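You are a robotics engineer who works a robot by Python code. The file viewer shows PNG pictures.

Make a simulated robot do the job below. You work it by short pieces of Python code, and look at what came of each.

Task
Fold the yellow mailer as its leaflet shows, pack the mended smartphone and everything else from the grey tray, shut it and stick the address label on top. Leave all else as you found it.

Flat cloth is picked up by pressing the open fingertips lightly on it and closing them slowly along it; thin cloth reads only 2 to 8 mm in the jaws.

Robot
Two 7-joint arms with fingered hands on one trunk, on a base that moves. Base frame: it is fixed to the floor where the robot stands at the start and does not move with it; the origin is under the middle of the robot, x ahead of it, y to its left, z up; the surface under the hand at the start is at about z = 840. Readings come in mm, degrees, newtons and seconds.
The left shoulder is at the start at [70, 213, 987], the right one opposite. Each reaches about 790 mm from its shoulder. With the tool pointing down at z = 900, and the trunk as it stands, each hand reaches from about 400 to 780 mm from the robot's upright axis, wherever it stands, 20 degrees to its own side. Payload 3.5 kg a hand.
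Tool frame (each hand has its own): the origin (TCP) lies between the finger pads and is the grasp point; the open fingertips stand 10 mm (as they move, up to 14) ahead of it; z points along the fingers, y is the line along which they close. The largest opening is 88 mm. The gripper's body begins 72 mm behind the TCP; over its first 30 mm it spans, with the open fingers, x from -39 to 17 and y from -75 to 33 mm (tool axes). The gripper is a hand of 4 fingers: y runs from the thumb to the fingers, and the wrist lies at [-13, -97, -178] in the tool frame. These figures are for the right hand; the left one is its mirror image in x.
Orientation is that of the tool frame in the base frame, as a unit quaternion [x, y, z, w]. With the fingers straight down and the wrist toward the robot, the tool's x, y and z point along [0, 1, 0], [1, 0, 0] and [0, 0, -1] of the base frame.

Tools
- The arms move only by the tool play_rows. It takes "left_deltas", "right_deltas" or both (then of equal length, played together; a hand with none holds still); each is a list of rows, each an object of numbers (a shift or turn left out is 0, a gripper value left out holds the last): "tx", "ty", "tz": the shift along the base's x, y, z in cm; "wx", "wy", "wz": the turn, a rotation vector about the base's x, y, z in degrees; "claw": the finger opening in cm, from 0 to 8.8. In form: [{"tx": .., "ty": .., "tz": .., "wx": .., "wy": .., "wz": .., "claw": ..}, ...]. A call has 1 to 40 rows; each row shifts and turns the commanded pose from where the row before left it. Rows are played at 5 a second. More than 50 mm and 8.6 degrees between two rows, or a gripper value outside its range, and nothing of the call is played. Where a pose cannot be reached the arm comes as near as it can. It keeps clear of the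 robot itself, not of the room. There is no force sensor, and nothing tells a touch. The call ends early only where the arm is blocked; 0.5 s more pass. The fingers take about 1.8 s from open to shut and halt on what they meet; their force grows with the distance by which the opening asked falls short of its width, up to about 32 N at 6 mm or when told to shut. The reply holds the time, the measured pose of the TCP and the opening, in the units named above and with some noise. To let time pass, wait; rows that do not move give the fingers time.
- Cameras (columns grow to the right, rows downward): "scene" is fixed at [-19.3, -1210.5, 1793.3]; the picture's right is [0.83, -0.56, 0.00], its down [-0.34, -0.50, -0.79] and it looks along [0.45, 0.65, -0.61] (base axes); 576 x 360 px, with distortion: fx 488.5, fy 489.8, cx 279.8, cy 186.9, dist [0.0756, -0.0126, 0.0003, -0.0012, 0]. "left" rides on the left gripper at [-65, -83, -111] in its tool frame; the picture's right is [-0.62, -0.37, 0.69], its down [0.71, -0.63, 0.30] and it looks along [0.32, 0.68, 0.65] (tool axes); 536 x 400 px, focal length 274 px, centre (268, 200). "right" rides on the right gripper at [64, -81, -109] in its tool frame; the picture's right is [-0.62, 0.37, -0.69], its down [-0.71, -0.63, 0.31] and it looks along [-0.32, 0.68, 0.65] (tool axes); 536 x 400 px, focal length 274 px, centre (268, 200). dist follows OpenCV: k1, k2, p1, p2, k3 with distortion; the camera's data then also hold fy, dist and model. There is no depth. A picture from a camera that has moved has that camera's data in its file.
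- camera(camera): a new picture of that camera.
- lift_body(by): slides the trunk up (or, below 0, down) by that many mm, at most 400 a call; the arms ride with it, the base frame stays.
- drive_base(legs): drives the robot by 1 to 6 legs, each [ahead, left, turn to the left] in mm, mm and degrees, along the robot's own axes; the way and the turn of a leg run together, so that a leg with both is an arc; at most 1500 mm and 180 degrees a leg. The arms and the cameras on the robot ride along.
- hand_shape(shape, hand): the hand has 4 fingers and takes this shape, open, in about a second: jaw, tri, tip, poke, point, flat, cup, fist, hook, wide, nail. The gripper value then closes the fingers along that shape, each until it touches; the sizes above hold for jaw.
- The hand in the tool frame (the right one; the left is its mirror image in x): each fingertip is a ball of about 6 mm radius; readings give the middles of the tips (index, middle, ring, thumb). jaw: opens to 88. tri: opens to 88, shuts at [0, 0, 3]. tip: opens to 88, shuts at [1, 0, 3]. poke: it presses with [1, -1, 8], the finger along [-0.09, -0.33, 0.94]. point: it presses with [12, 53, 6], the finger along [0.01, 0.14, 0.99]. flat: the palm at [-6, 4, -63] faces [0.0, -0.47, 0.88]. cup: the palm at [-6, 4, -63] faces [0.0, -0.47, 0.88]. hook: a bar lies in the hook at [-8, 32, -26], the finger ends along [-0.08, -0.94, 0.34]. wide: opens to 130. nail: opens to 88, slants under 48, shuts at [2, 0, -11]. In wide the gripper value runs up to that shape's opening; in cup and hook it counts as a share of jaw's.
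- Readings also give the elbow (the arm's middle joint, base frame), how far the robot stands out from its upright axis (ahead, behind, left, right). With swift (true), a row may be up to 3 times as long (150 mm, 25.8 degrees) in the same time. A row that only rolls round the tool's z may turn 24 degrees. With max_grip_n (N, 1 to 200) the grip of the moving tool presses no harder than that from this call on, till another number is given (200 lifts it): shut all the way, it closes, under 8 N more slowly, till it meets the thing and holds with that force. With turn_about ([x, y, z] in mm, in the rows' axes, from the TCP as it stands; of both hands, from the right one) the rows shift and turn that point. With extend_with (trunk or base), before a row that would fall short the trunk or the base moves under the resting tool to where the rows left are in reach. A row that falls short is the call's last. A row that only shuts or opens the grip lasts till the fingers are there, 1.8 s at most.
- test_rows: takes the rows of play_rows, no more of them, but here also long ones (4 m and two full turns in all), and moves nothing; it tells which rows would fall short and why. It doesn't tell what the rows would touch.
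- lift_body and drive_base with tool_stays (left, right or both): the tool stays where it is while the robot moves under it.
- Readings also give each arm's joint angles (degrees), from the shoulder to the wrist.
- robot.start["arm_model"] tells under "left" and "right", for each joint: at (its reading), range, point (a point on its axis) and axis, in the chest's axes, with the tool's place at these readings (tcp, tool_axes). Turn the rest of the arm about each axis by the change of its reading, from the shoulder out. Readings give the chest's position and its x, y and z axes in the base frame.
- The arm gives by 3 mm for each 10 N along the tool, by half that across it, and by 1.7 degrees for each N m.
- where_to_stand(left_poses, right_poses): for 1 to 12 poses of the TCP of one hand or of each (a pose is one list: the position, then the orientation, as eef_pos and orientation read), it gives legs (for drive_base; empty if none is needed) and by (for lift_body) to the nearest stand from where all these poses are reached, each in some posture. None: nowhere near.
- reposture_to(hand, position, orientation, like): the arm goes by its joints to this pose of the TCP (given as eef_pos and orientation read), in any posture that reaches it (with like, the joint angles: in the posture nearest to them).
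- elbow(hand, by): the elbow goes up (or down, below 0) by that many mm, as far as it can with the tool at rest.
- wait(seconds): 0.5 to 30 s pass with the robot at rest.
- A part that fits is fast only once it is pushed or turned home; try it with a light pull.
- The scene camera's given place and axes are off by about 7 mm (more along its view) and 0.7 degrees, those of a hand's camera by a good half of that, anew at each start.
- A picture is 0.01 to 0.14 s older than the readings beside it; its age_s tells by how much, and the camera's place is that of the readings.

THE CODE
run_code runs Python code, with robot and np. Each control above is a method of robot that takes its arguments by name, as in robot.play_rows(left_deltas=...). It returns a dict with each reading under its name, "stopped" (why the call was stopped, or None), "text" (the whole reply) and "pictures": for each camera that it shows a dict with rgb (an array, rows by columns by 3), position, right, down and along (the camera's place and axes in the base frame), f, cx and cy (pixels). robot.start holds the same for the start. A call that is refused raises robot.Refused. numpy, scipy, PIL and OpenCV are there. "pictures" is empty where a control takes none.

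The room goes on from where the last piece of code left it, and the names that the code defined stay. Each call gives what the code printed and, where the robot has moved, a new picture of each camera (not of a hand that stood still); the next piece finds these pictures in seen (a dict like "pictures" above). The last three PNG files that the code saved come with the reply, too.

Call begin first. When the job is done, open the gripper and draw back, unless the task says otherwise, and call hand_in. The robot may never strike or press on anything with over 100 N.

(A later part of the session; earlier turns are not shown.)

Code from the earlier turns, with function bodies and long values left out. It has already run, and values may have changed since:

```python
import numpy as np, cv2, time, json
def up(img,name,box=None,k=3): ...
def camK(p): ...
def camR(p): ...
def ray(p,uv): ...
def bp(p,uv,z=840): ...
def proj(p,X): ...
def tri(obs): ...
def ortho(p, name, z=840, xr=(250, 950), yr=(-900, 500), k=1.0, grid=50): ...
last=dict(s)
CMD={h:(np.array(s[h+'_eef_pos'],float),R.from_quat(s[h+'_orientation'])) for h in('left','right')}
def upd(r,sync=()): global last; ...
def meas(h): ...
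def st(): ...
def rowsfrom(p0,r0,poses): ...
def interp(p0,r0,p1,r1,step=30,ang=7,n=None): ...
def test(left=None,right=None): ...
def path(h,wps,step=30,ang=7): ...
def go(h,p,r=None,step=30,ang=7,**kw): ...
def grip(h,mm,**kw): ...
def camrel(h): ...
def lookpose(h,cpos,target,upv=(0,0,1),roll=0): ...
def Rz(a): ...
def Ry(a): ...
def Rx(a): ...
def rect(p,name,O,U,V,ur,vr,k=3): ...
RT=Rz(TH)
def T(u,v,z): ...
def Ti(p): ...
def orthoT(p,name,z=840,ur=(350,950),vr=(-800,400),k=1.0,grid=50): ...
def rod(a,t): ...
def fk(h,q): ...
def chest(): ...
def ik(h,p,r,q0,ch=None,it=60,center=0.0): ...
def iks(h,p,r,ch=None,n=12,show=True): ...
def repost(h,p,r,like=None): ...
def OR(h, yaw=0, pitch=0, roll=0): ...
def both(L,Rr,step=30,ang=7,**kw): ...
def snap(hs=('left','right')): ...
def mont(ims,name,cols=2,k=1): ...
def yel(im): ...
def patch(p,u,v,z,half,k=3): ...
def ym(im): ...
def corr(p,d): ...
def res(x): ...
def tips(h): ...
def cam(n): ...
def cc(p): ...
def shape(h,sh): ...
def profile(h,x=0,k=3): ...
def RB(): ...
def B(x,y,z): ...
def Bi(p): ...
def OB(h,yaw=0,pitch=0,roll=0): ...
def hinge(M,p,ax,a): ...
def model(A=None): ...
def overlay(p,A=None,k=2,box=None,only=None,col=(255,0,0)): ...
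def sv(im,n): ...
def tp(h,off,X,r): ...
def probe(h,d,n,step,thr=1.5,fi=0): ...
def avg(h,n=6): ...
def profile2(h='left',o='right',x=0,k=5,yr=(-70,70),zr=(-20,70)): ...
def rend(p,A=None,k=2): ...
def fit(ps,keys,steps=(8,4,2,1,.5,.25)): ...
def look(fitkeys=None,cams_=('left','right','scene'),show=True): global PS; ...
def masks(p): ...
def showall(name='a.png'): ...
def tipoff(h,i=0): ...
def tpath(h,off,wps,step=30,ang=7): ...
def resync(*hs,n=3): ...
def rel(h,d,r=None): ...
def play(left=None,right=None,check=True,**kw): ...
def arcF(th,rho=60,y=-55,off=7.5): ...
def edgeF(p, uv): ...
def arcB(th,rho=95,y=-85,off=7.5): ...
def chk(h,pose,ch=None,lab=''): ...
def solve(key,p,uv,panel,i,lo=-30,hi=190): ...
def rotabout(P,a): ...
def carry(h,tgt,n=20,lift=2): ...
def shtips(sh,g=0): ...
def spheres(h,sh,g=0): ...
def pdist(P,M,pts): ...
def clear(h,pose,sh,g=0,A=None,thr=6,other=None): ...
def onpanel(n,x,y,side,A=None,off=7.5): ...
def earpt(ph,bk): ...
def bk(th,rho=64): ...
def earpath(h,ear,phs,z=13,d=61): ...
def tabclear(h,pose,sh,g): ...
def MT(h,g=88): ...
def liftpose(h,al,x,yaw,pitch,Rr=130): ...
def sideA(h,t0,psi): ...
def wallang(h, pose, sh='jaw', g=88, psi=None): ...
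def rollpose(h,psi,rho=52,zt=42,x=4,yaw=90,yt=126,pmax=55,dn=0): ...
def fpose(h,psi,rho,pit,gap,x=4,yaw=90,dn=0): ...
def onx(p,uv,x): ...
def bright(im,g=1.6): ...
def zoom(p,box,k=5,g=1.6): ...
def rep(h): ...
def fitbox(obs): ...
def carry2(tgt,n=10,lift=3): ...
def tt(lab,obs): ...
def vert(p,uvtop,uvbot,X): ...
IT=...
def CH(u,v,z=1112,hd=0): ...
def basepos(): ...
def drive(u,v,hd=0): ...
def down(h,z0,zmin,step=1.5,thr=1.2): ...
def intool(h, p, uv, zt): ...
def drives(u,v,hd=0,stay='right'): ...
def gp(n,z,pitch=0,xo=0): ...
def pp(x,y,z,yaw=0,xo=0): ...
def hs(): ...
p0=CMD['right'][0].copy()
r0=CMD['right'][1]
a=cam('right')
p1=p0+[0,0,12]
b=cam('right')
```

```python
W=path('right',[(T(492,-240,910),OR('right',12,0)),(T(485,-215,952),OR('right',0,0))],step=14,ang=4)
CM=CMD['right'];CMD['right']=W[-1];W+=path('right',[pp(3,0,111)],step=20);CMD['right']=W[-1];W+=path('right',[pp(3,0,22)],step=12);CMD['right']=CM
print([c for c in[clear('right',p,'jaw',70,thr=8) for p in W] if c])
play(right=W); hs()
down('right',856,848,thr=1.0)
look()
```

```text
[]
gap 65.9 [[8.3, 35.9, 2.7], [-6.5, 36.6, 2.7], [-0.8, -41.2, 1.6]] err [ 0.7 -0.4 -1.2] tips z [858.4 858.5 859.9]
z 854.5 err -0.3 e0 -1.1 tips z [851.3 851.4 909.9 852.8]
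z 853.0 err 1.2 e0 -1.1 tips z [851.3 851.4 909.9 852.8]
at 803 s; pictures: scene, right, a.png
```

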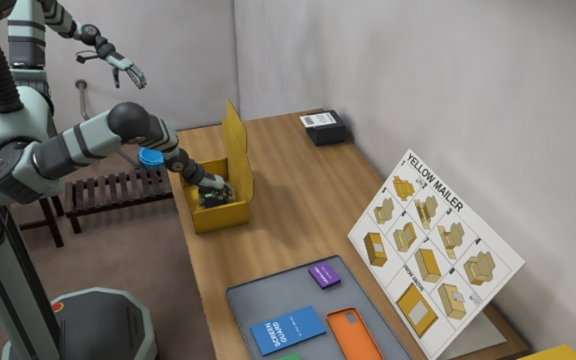

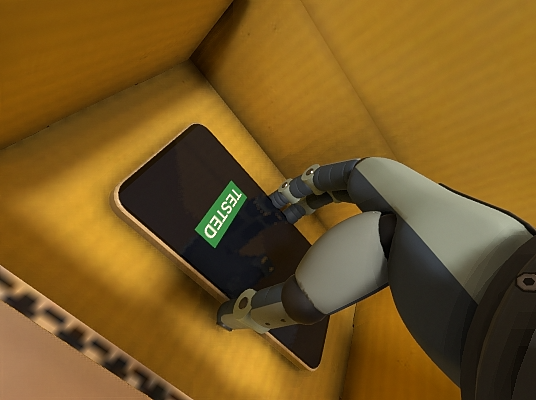

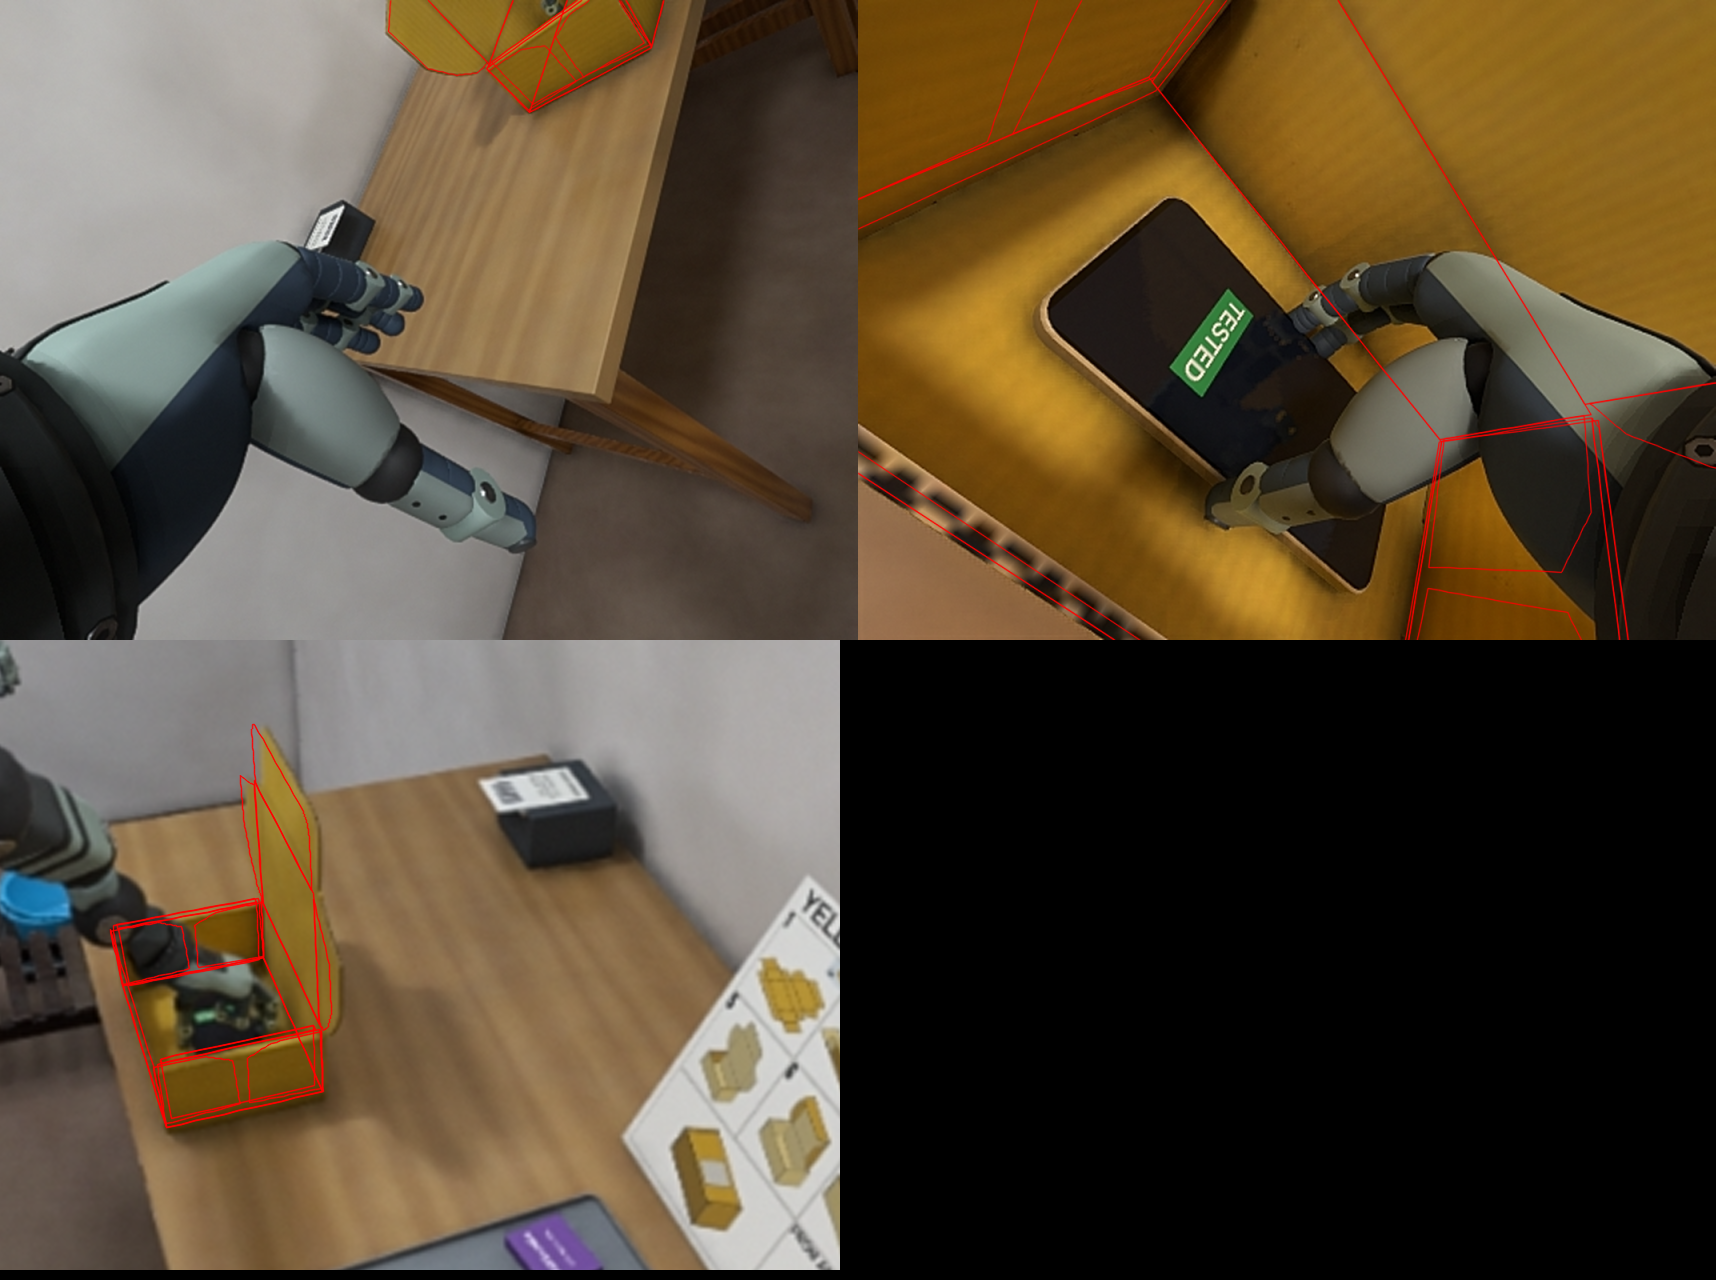

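```python
grip('right',86)
go('right',CMD['right'][0]+[0,0,115],step=20)
p=cam('right'); orthoT(p,'b.png',z=852,ur=(390,570),vr=(-130,130),k=3,grid=20)
go('right',T(480,-260,975),OR('right',0,0))
drive(20,-260)
go('right',*gp('case',930))
print(last['right_fingertips'])
p=cam('right'); orthoT(p,'a.png',z=854,ur=(430,780),vr=(-700,-330),k=2.5)
```

```text
base [  27.8 -258.1    0.3]
[[7.7, 48.4, 2.1], [-6.6, 48.7, 3.1], [-20.9, -5.9, -47.3], [0.4, -49.1, 1.0]]
at 818 s; pictures: scene, right, left, b.png, a.png
```

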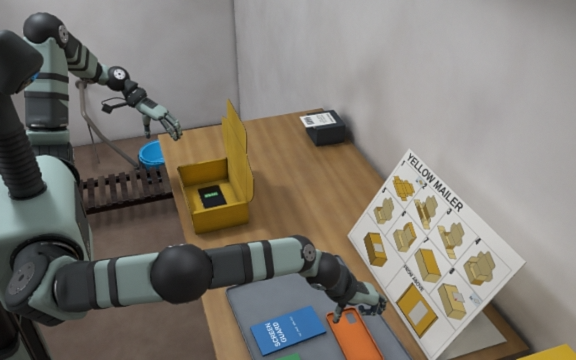

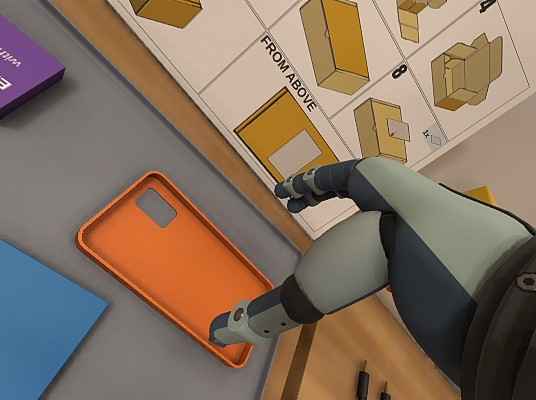

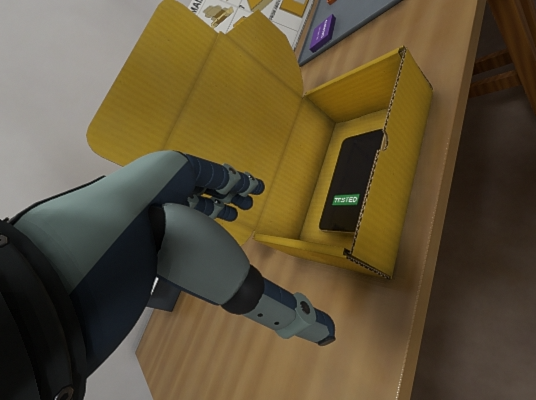

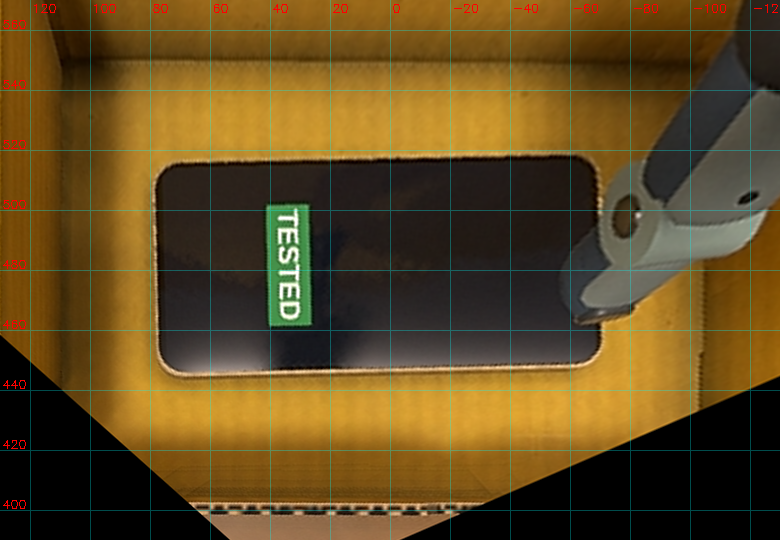

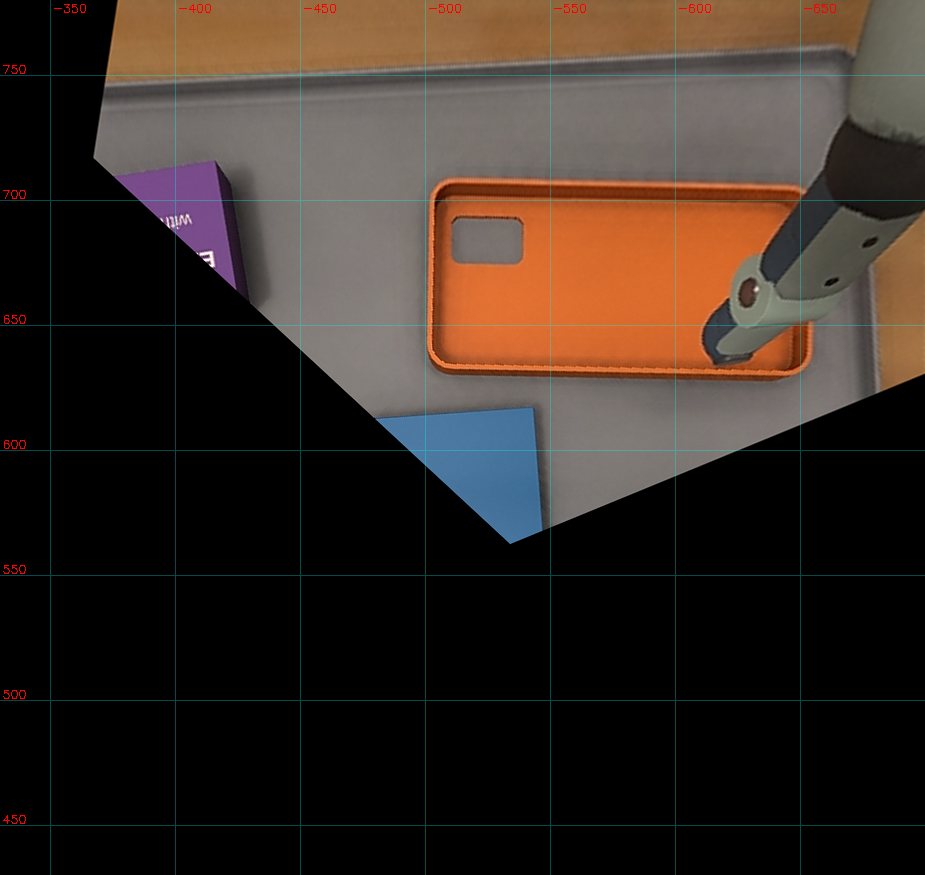

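```python
IT['case'].update(u=669.8,v=-578,yaw=-1.4)
grip('right',88)
go('right',*gp('case',866))
down('right',855,848,thr=1.5)
grip('right',40,max_grip_n=15); play(right=[CMD['right'][:2]]); hs()
go('right',CMD['right'][0]+[0,0,24],step=4); hs()
a=cam('right'); upd(robot.wait(seconds=3)); hs(); b=cam('right')
mont([zoom(a,(100,100,360,400),3,1.3),zoom(b,(100,100,360,400),3,1.3)],'a.png')
```

```text
z 853.5 err 1.2 e0 -0.4 tips z [853.7 852.5 902.  853.4]
z 852.0 err 0.8 e0 -0.4 tips z [851.8 850.6 900.1 851.5]
z 850.5 err 2.8 e0 -0.4 tips z [852.6 849.6 900.6 851.7]
gap 72.8 [[6.9, 45.7, 4.3], [-7.0, 42.5, 2.9], [0.6, -40.1, 3.7]] err [ 0.6 -0.1  2.8] tips z [849.4 850.8 849.2]
gap 73.0 [[6.9, 45.7, 4.3], [-6.7, 44.3, 2.6], [0.6, -40.1, 3.7]] err [-0.1 -0.   0. ] tips z [870.2 871.9 870.8]
gap 73.0 [[6.9, 45.7, 4.3], [-6.7, 44.3, 2.6], [0.6, -40.1, 3.7]] err [ 0. -0.  0.] tips z [870.2 871.9 870.8]
at 836 s; pictures: scene, right, a.png
```

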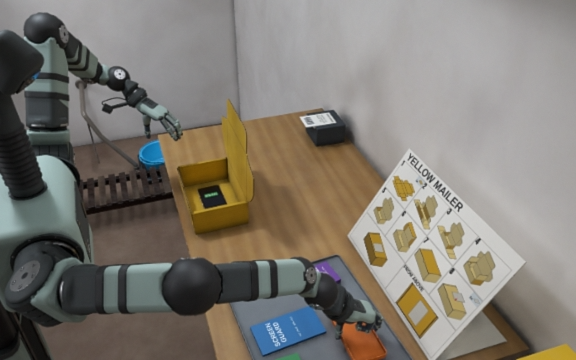

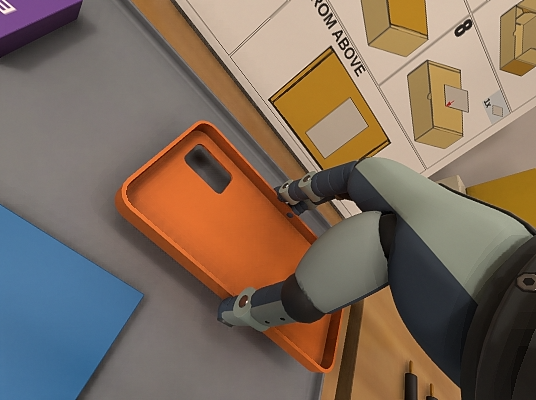

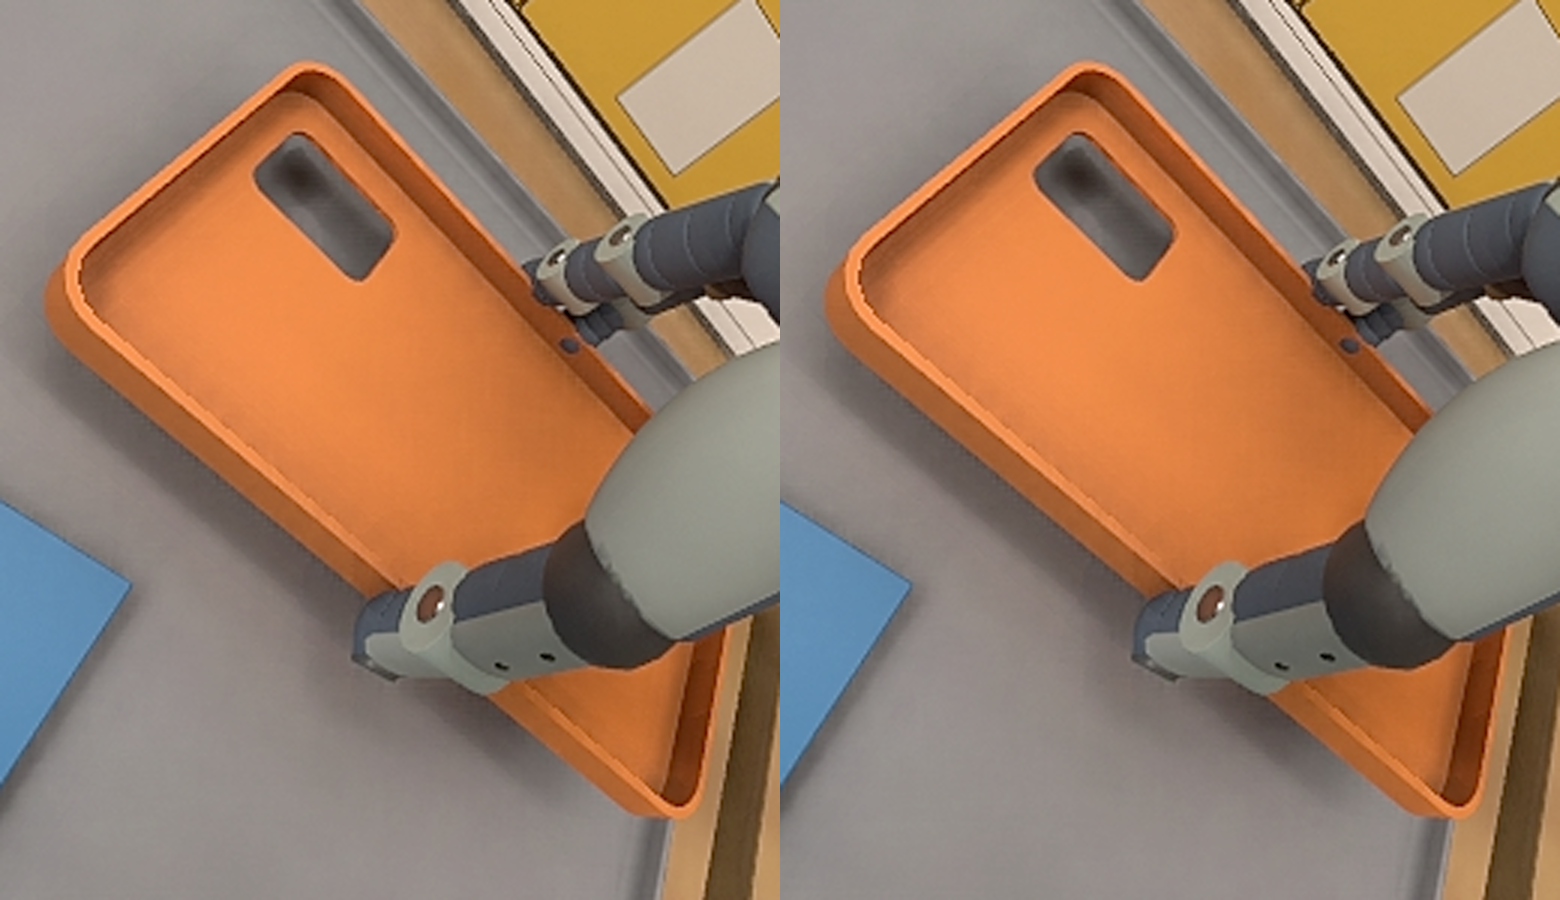

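```python
def tobox(x,y,zc,yaw=0,yoff=0):
    W=path('right',[(T(485,-225,952),OR('right',0,0))],step=16,ang=4)
    CM=CMD['right'];CMD['right']=W[-1];W+=path('right',[pp(x,y,111,yaw)],step=22);CMD['right']=W[-1];W+=path('right',[pp(x,y,zc+10,yaw)],step=12);CMD['right']=CM
    c=[c for c in[clear('right',p,'jaw',78,thr=6) for p in W] if c]
    if c: raise RuntimeError(str(c))
    play(right=W); hs()
play(right=path('right',[(CMD['right'][0]+[0,0,22],None),(T(520,-300,895),OR('right',0,0))],step=20))
drives(-40,120); hs()
tobox(-0.5,2,21,1.3)
down('right',866,856,thr=1.0)
sv(zoom(cam('right'),(60,60,420,400),3,1.3),'a.png')
```

```text
base [-43.4 115.8  -0.1]
gap 72.4 [[7.1, 43.9, 3.7], [-8.0, 42.8, 2.3], [0.6, -40.1, 3.7]] err [0. 0. 0.] tips z [891.  892.5 891.1]
gap 70.5 [[7.1, 43.9, 3.7], [-8.0, 42.8, 2.3], [0.3, -40.1, 1.9]] err [0.3 0.8 0.4] tips z [868.1 869.5 870.1]
z 864.5 err 1.8 e0 -0.2 tips z [862.5 862.7 921.4 864.7]
at 855 s; pictures: scene, right, left, a.png
```

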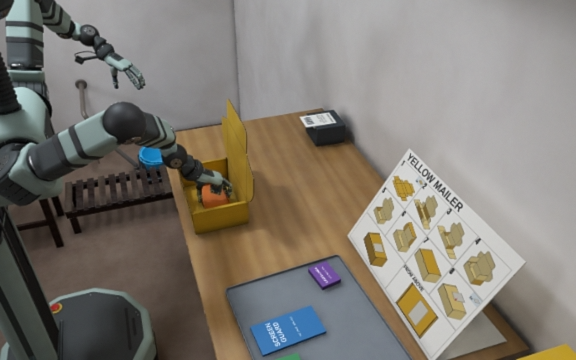

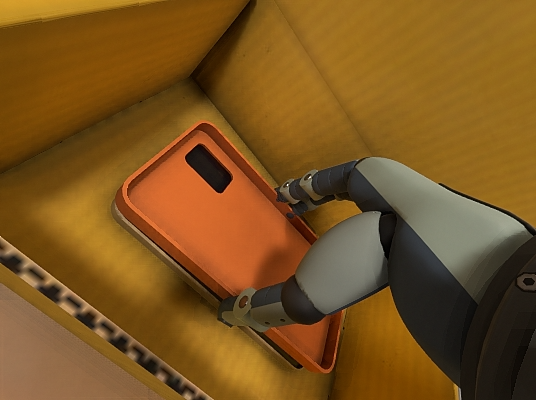

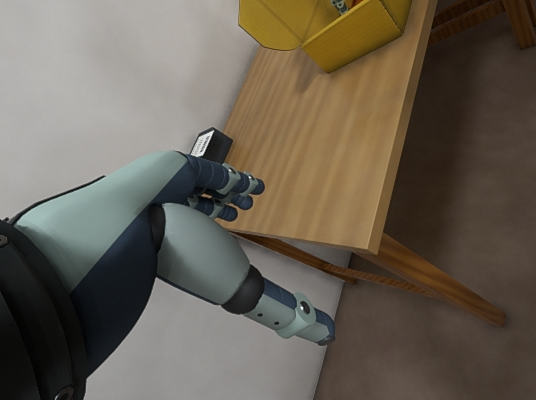

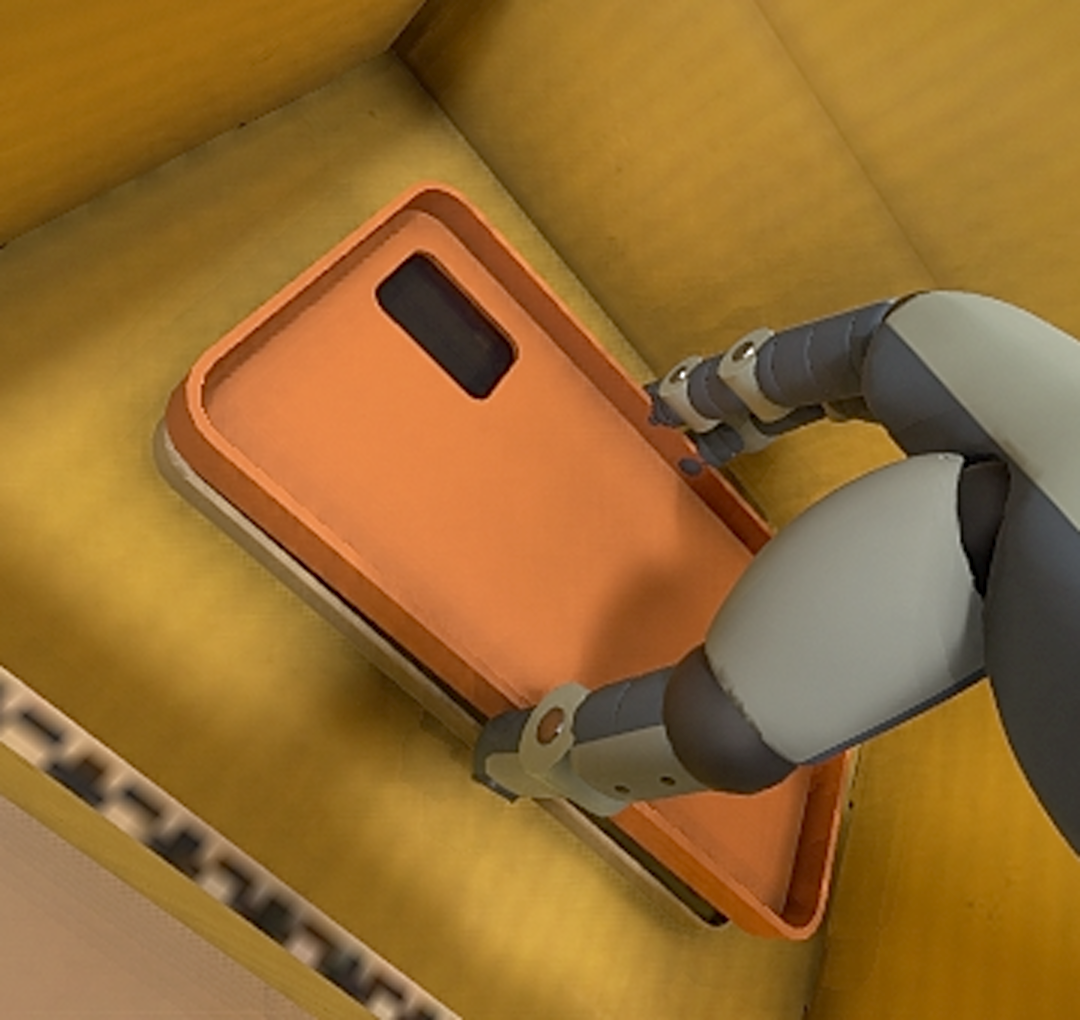

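```python
for i in range(4):
    go('right',CMD['right'][0]-[0,0,1.5]); e=meas('right')[0][2]-CMD['right'][0][2]; print(round(meas('right')[0][2],1),round(e,1))
    if e>2: break
grip('right',88)
go('right',CMD['right'][0]+[0,0,105],step=20)
p=cam('right'); orthoT(p,'b.png',z=863,ur=(390,570),vr=(-130,130),k=3,grid=20)
go('right',T(480,-260,975),OR('right',20,0))
drive(0,-280)
go('right',*gp('guard',930))
p=cam('right'); orthoT(p,'a.png',z=851,ur=(430,780),vr=(-700,-330),k=2.5)
```

```text
864.8 1.8
863.3 1.8
860.1 0.1
859.6 1.1
base [  -0.5 -285.5   -0.3]
at 869 s; pictures: scene, right, left, b.png, a.png
```

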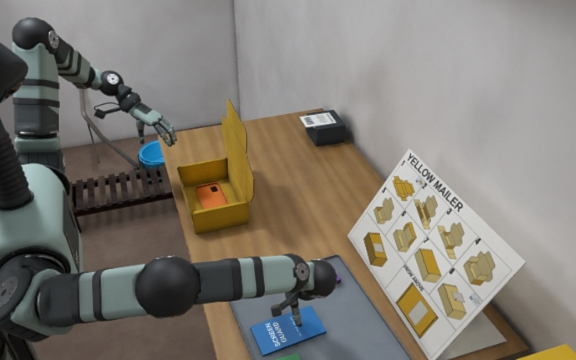

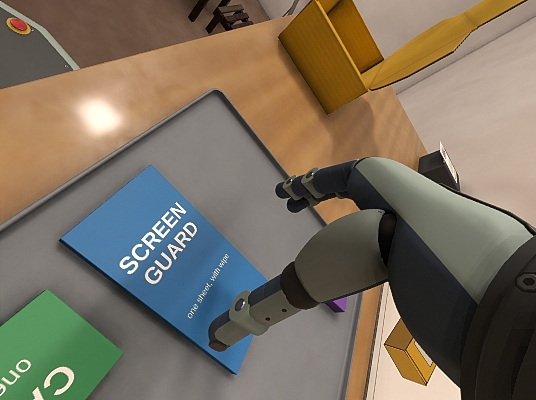

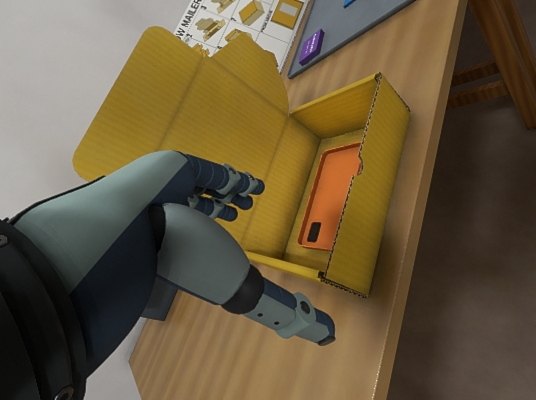

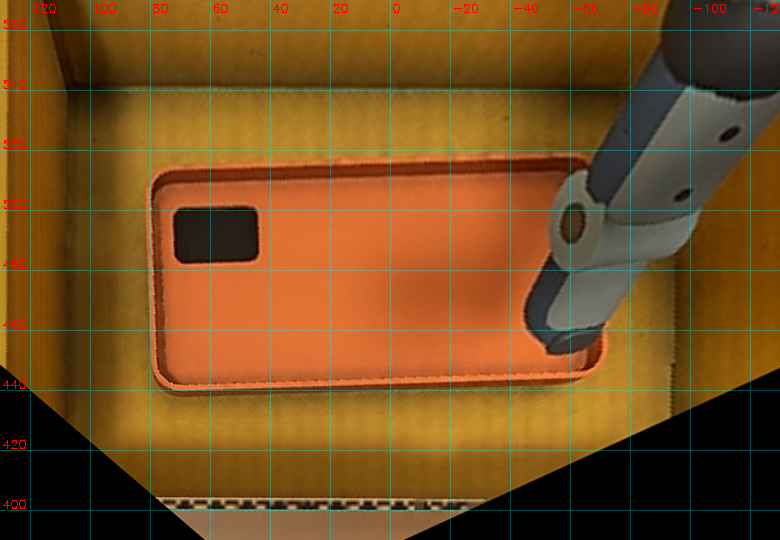

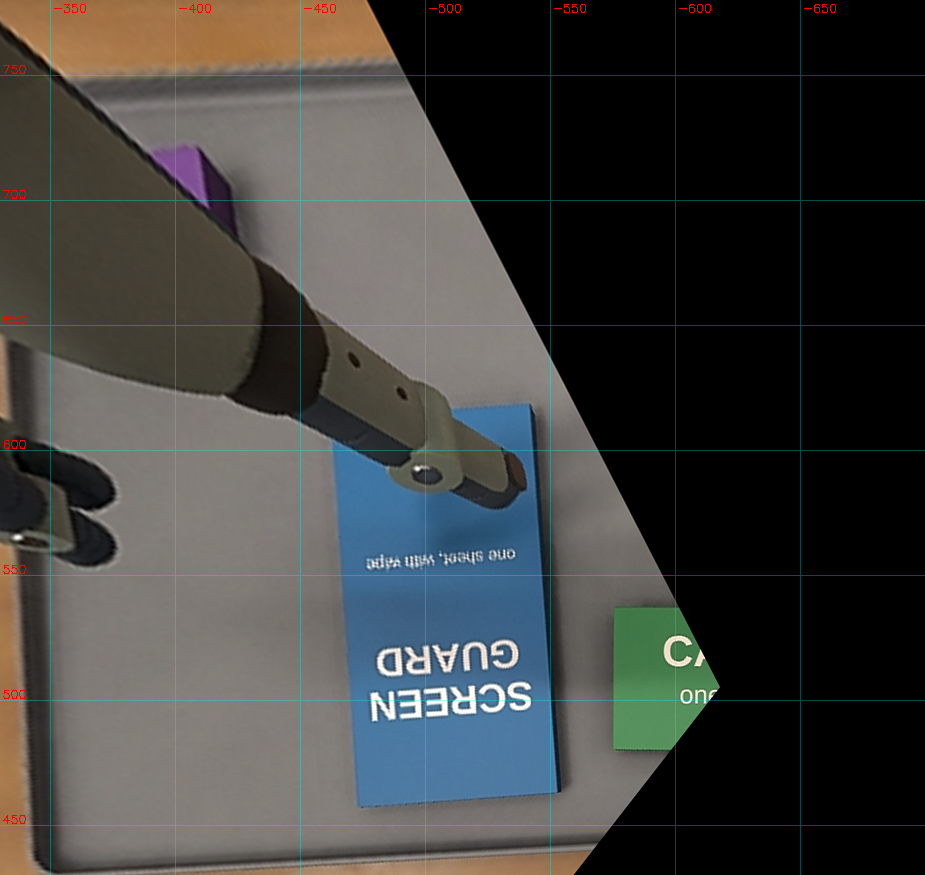

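```python
IT['guard'].update(u=538,v=-507.7)
go('right',*gp('guard',866)); print(Ti(tips('right')))
down('right',856,847,thr=2.5)
grip('right',40,max_grip_n=12); play(right=[CMD['right'][:2]]); hs()
go('right',CMD['right'][0]+[0,0,22],step=4); hs()
a=cam('right'); upd(robot.wait(seconds=4)); hs(); b=cam('right')
mont([zoom(a,(100,100,360,400),3,1.3),zoom(b,(100,100,360,400),3,1.3)],'a.png')
```

```text
[[ 527.2 -458.   864.5]
 [ 541.3 -457.   863.7]
 [ 559.6 -512.6  913.6]
 [ 541.1 -557.8  866.1]]
z 854.5 err -0.4 e0 0.8 tips z [851.9 851.1 900.9 853.3]
z 853.0 err -0.6 e0 0.8 tips z [850.1 849.3 899.3 851.7]
z 851.5 err 0.7 e0 0.8 tips z [850.2 849.4 899.  851.2]
z 850.0 err 3.2 e0 0.8 tips z [851.2 850.4 900.1 852.2]
z 848.5 err 4.4 e0 0.8 tips z [851.2 850.4 899.7 851.6]
gap 75.3 [[7.4, 41.3, 3.3], [-6.9, 41.9, 3.1], [0.4, -45.8, 2.6]] err [1.5 1.7 4.3] tips z [849.9 850.1 849.7]
gap 76.2 [[7.8, 41.4, 4.2], [-6.9, 40.0, 2.4], [-0.2, -46.2, 1.8]] err [0.4 0.1 0.2] tips z [866.6 868.4 868.8]
gap 76.0 [[7.2, 40.0, 3.9], [-6.7, 41.3, 3.7], [0.4, -47.0, 1.2]] err [ 0.4  0.  -0.2] tips z [866.5 866.7 869. ]
at 880 s; pictures: scene, right, a.png
```

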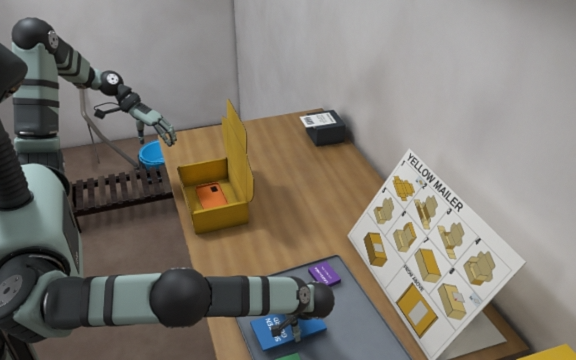

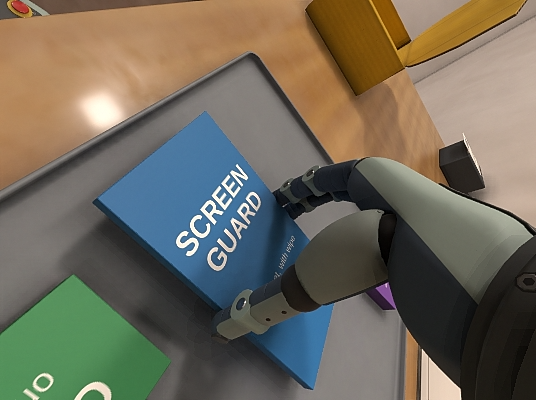

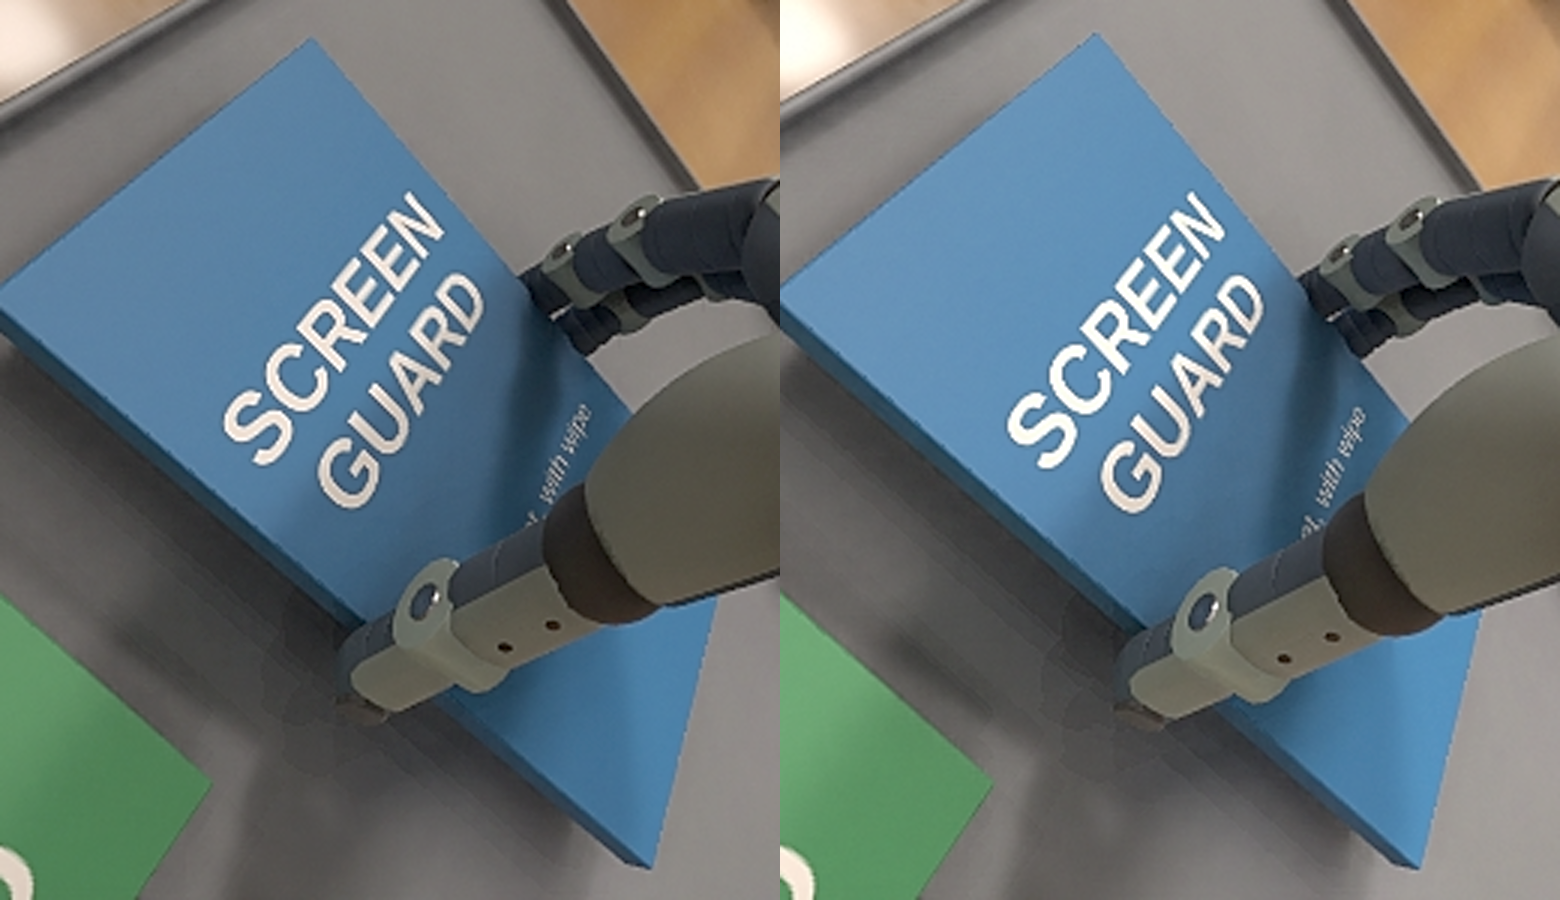

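```python
play(right=path('right',[(CMD['right'][0]+[0,0,12],None),(T(520,-400,884),OR('right',50,0)),(T(510,-270,880),OR('right',0,0))],step=22,ang=6)); hs()
drives(-40,120); hs()
c=cam('right')
mont([zoom(b,(80,100,360,400),3,1.3),zoom(c,(80,100,360,400),3,1.3)],'a.png')
```

```text
gap 77.2 [[7.5, 38.5, 4.6], [-7.0, 40.0, 4.6], [0.4, -47.0, 1.2]] err [-0.7 -0.3  1.7] tips z [877.1 877.1 880.5]
base [-46.2 123.8   0. ]
gap 74.5 [[7.5, 39.8, 4.8], [-6.9, 39.4, 2.7], [0.4, -47.0, 1.2]] err [0. 0. 0.] tips z [878.3 880.5 882.1]
at 893 s; pictures: scene, right, left, a.png
```

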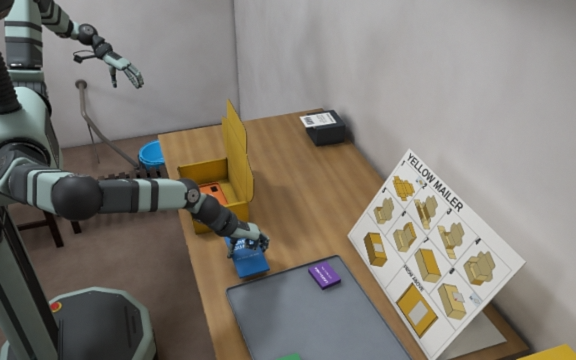

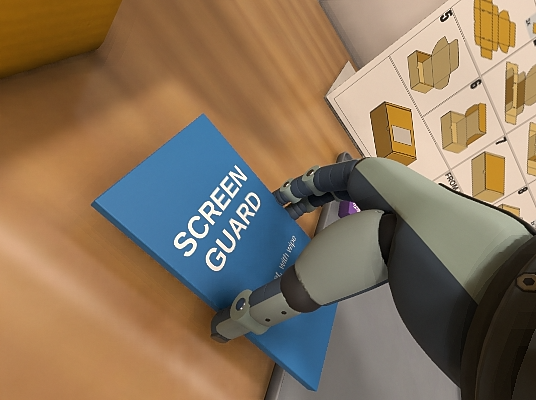

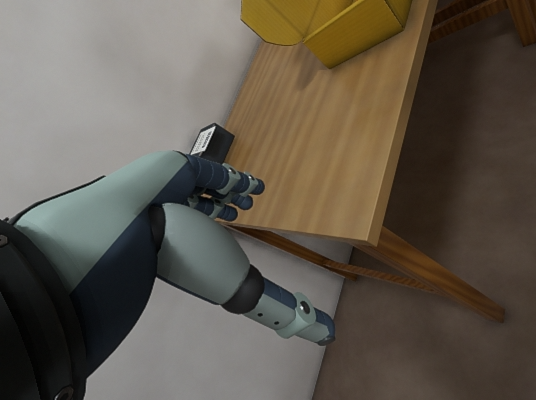

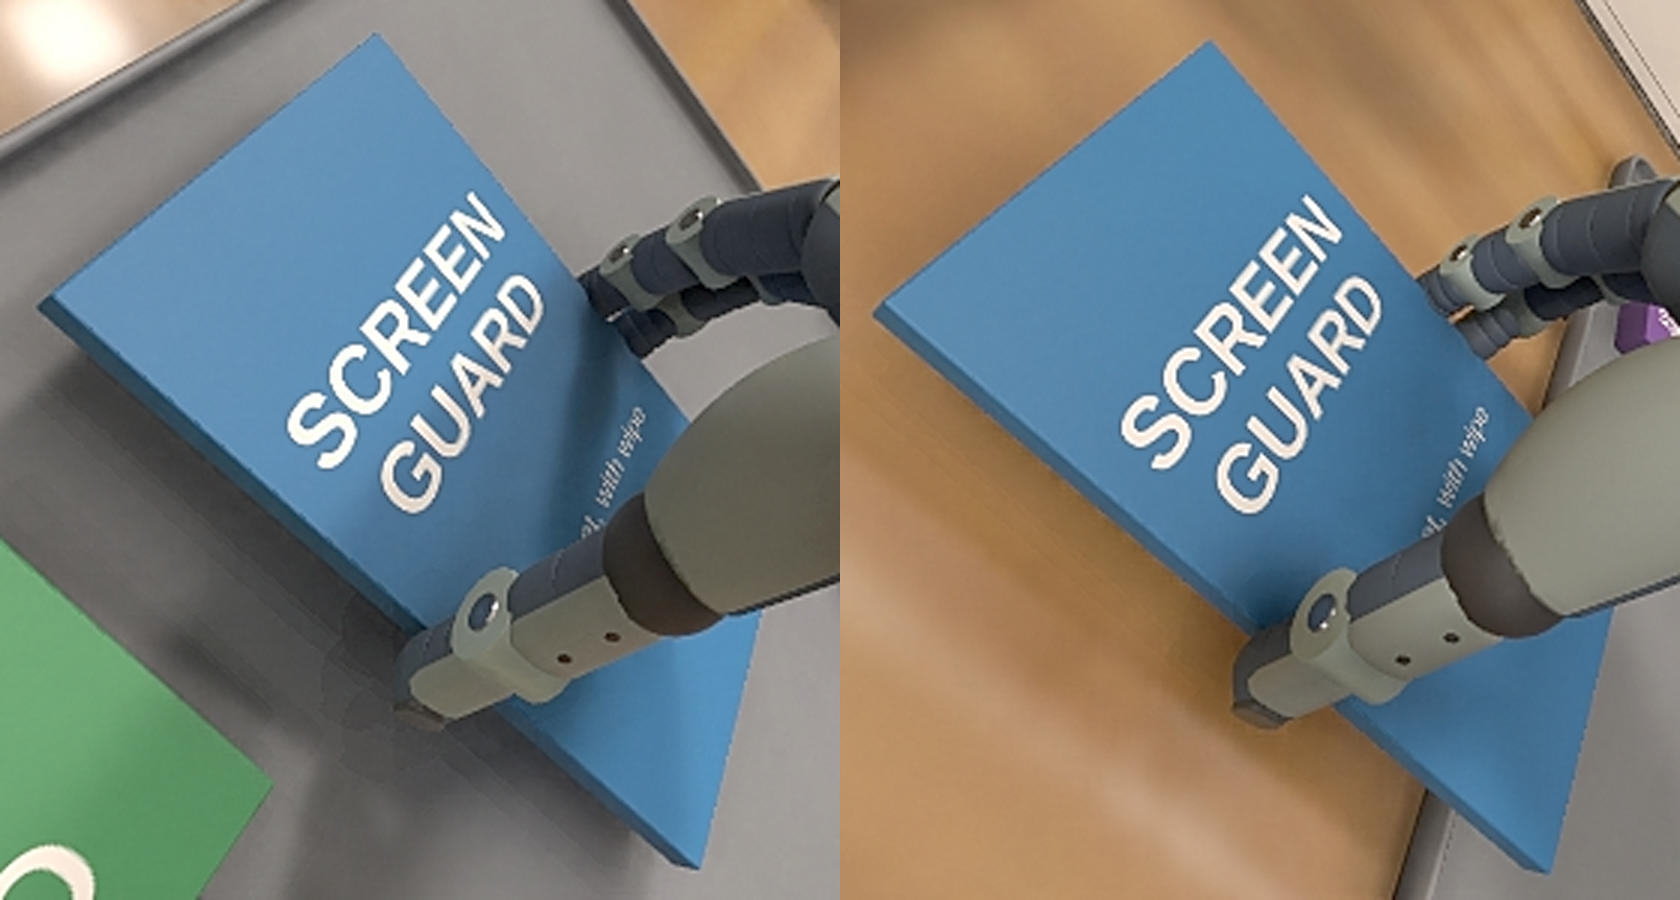

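```python
tobox(3,3,30,1.5)
down('right',874,866,thr=2.0)
grip('right',88)
go('right',CMD['right'][0]+[0,0,95],step=20)
p=cam('right'); orthoT(p,'b.png',z=869,ur=(390,570),vr=(-130,130),k=3,grid=20)
go('right',T(480,-260,975),OR('right',0,0))
drive(-30,-330)
go('right',*gp('cable',930))
p=cam('right'); orthoT(p,'a.png',z=856,ur=(430,780),vr=(-700,-330),k=2.5)
```

```text
gap 74.5 [[7.5, 39.8, 4.8], [-6.9, 39.4, 2.7], [0.4, -47.0, 1.2]] err [-0.4 -1.6  0.2] tips z [875.9 878.  879.5]
z 872.5 err 0.1 e0 -0.1 tips z [869.  868.7 927.  870.6]
z 871.0 err 0.8 e0 -0.1 tips z [868.2 867.9 926.2 869.8]
z 869.5 err 1.4 e0 -0.1 tips z [867.3 866.7 925.3 869.5]
z 868.0 err 2.6 e0 -0.1 tips z [867.1 866.4 924.9 868.1]
base [ -25.4 -329.6    0.4]
at 911 s; pictures: scene, right, left, b.png, a.png
```

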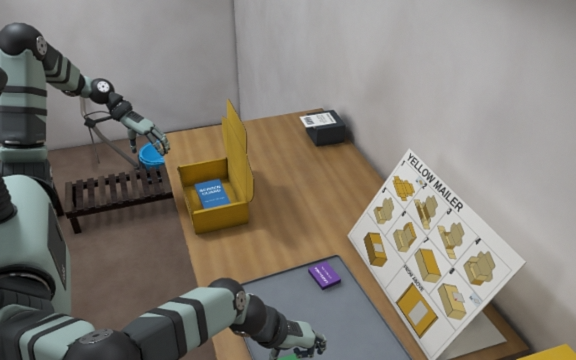

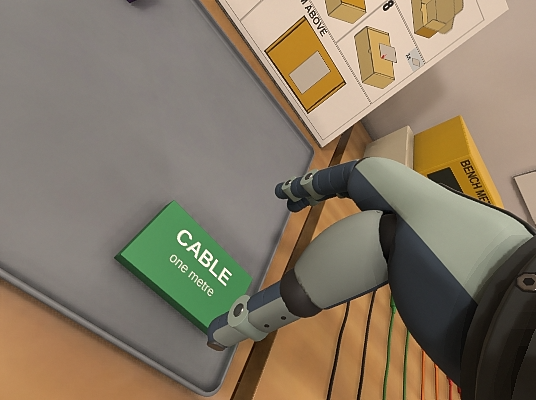

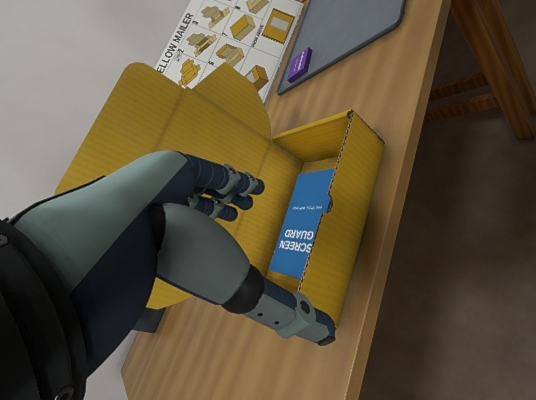

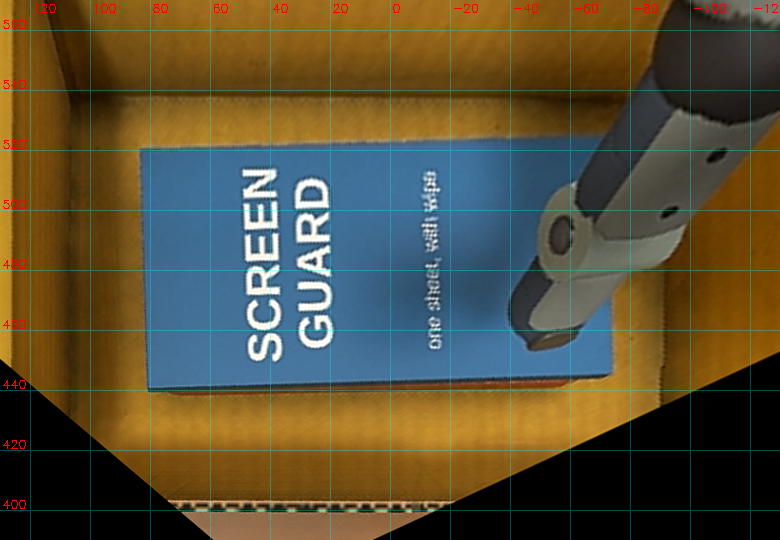

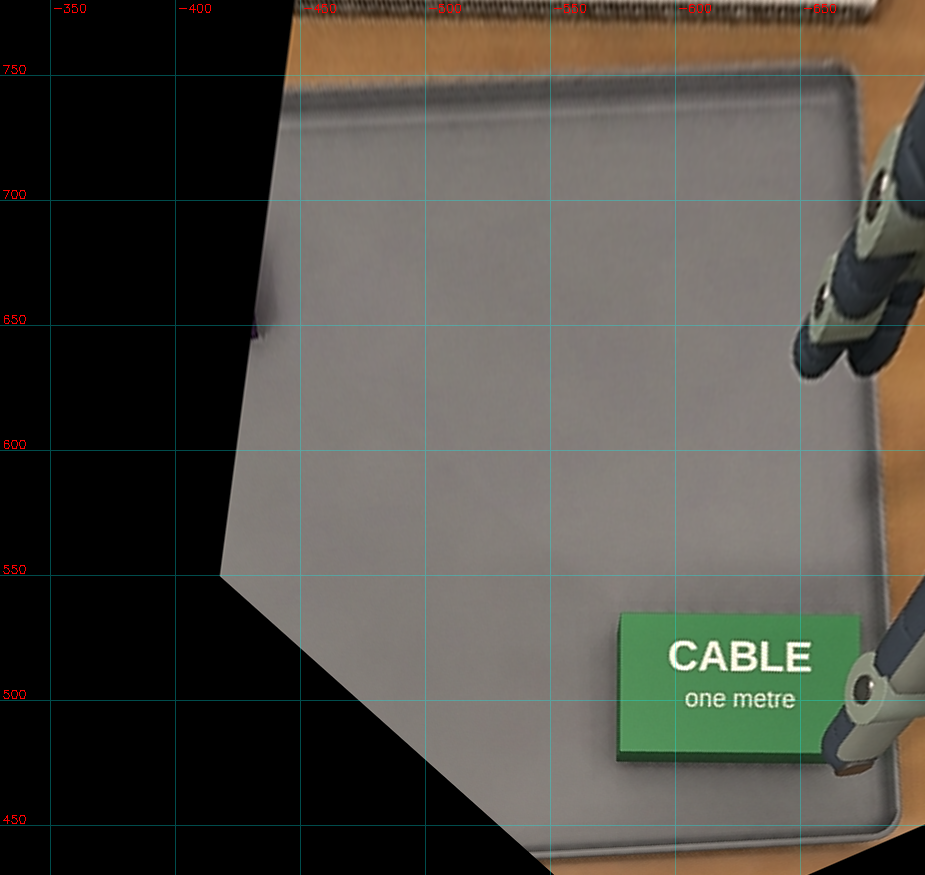

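```python
IT['cable'].update(u=507,v=-626)
grip('right',74)
go('right',*gp('cable',870))
down('right',856,849,thr=1.8)
grip('right',30,max_grip_n=12); play(right=[CMD['right'][:2]]); hs()
go('right',CMD['right'][0]+[0,0,24],step=5); hs()
b=cam('right')
play(right=path('right',[(CMD['right'][0]+[0,0,10],None),(T(505,-290,882),OR('right',0,0))],step=22,ang=6)); hs()
drives(-40,140); hs()
c=cam('right')
mont([zoom(b,(80,100,360,400),3,1.3),zoom(c,(80,100,360,400),3,1.3)],'a.png')
```

```text
z 854.5 err -0.6 e0 -0.7 tips z [850.9 850.6 901.1 851.5]
z 853.0 err 0.6 e0 -0.7 tips z [850.7 850.4 900.7 851.1]
z 851.5 err 2.6 e0 -0.7 tips z [851.3 851.1 901.3 851.4]
gap 49.3 [[7.6, 31.5, 3.5], [-7.6, 31.2, 3.1], [-0.3, -30.6, 3.5]] err [ 0.7 -0.   1.7] tips z [849.8 850.2 849.6]
gap 49.2 [[7.6, 31.5, 3.5], [-7.6, 31.2, 3.1], [0.6, -30.4, 2.9]] err [-0.1  0.3  0.3] tips z [872.2 872.7 872.9]
gap 47.9 [[7.6, 31.5, 3.5], [-7.6, 31.2, 3.1], [0.6, -30.4, 2.9]] err [ 1.6 -0.7 -0.4] tips z [878.  878.5 878.7]
base [-37.2 142.1   0.2]
gap 48.4 [[7.6, 31.5, 3.5], [-8.5, 30.8, 2.7], [0.3, -30.7, 3.0]] err [0. 0. 0.] tips z [878.5 879.3 879. ]
at 935 s; pictures: scene, right, left, a.png
```

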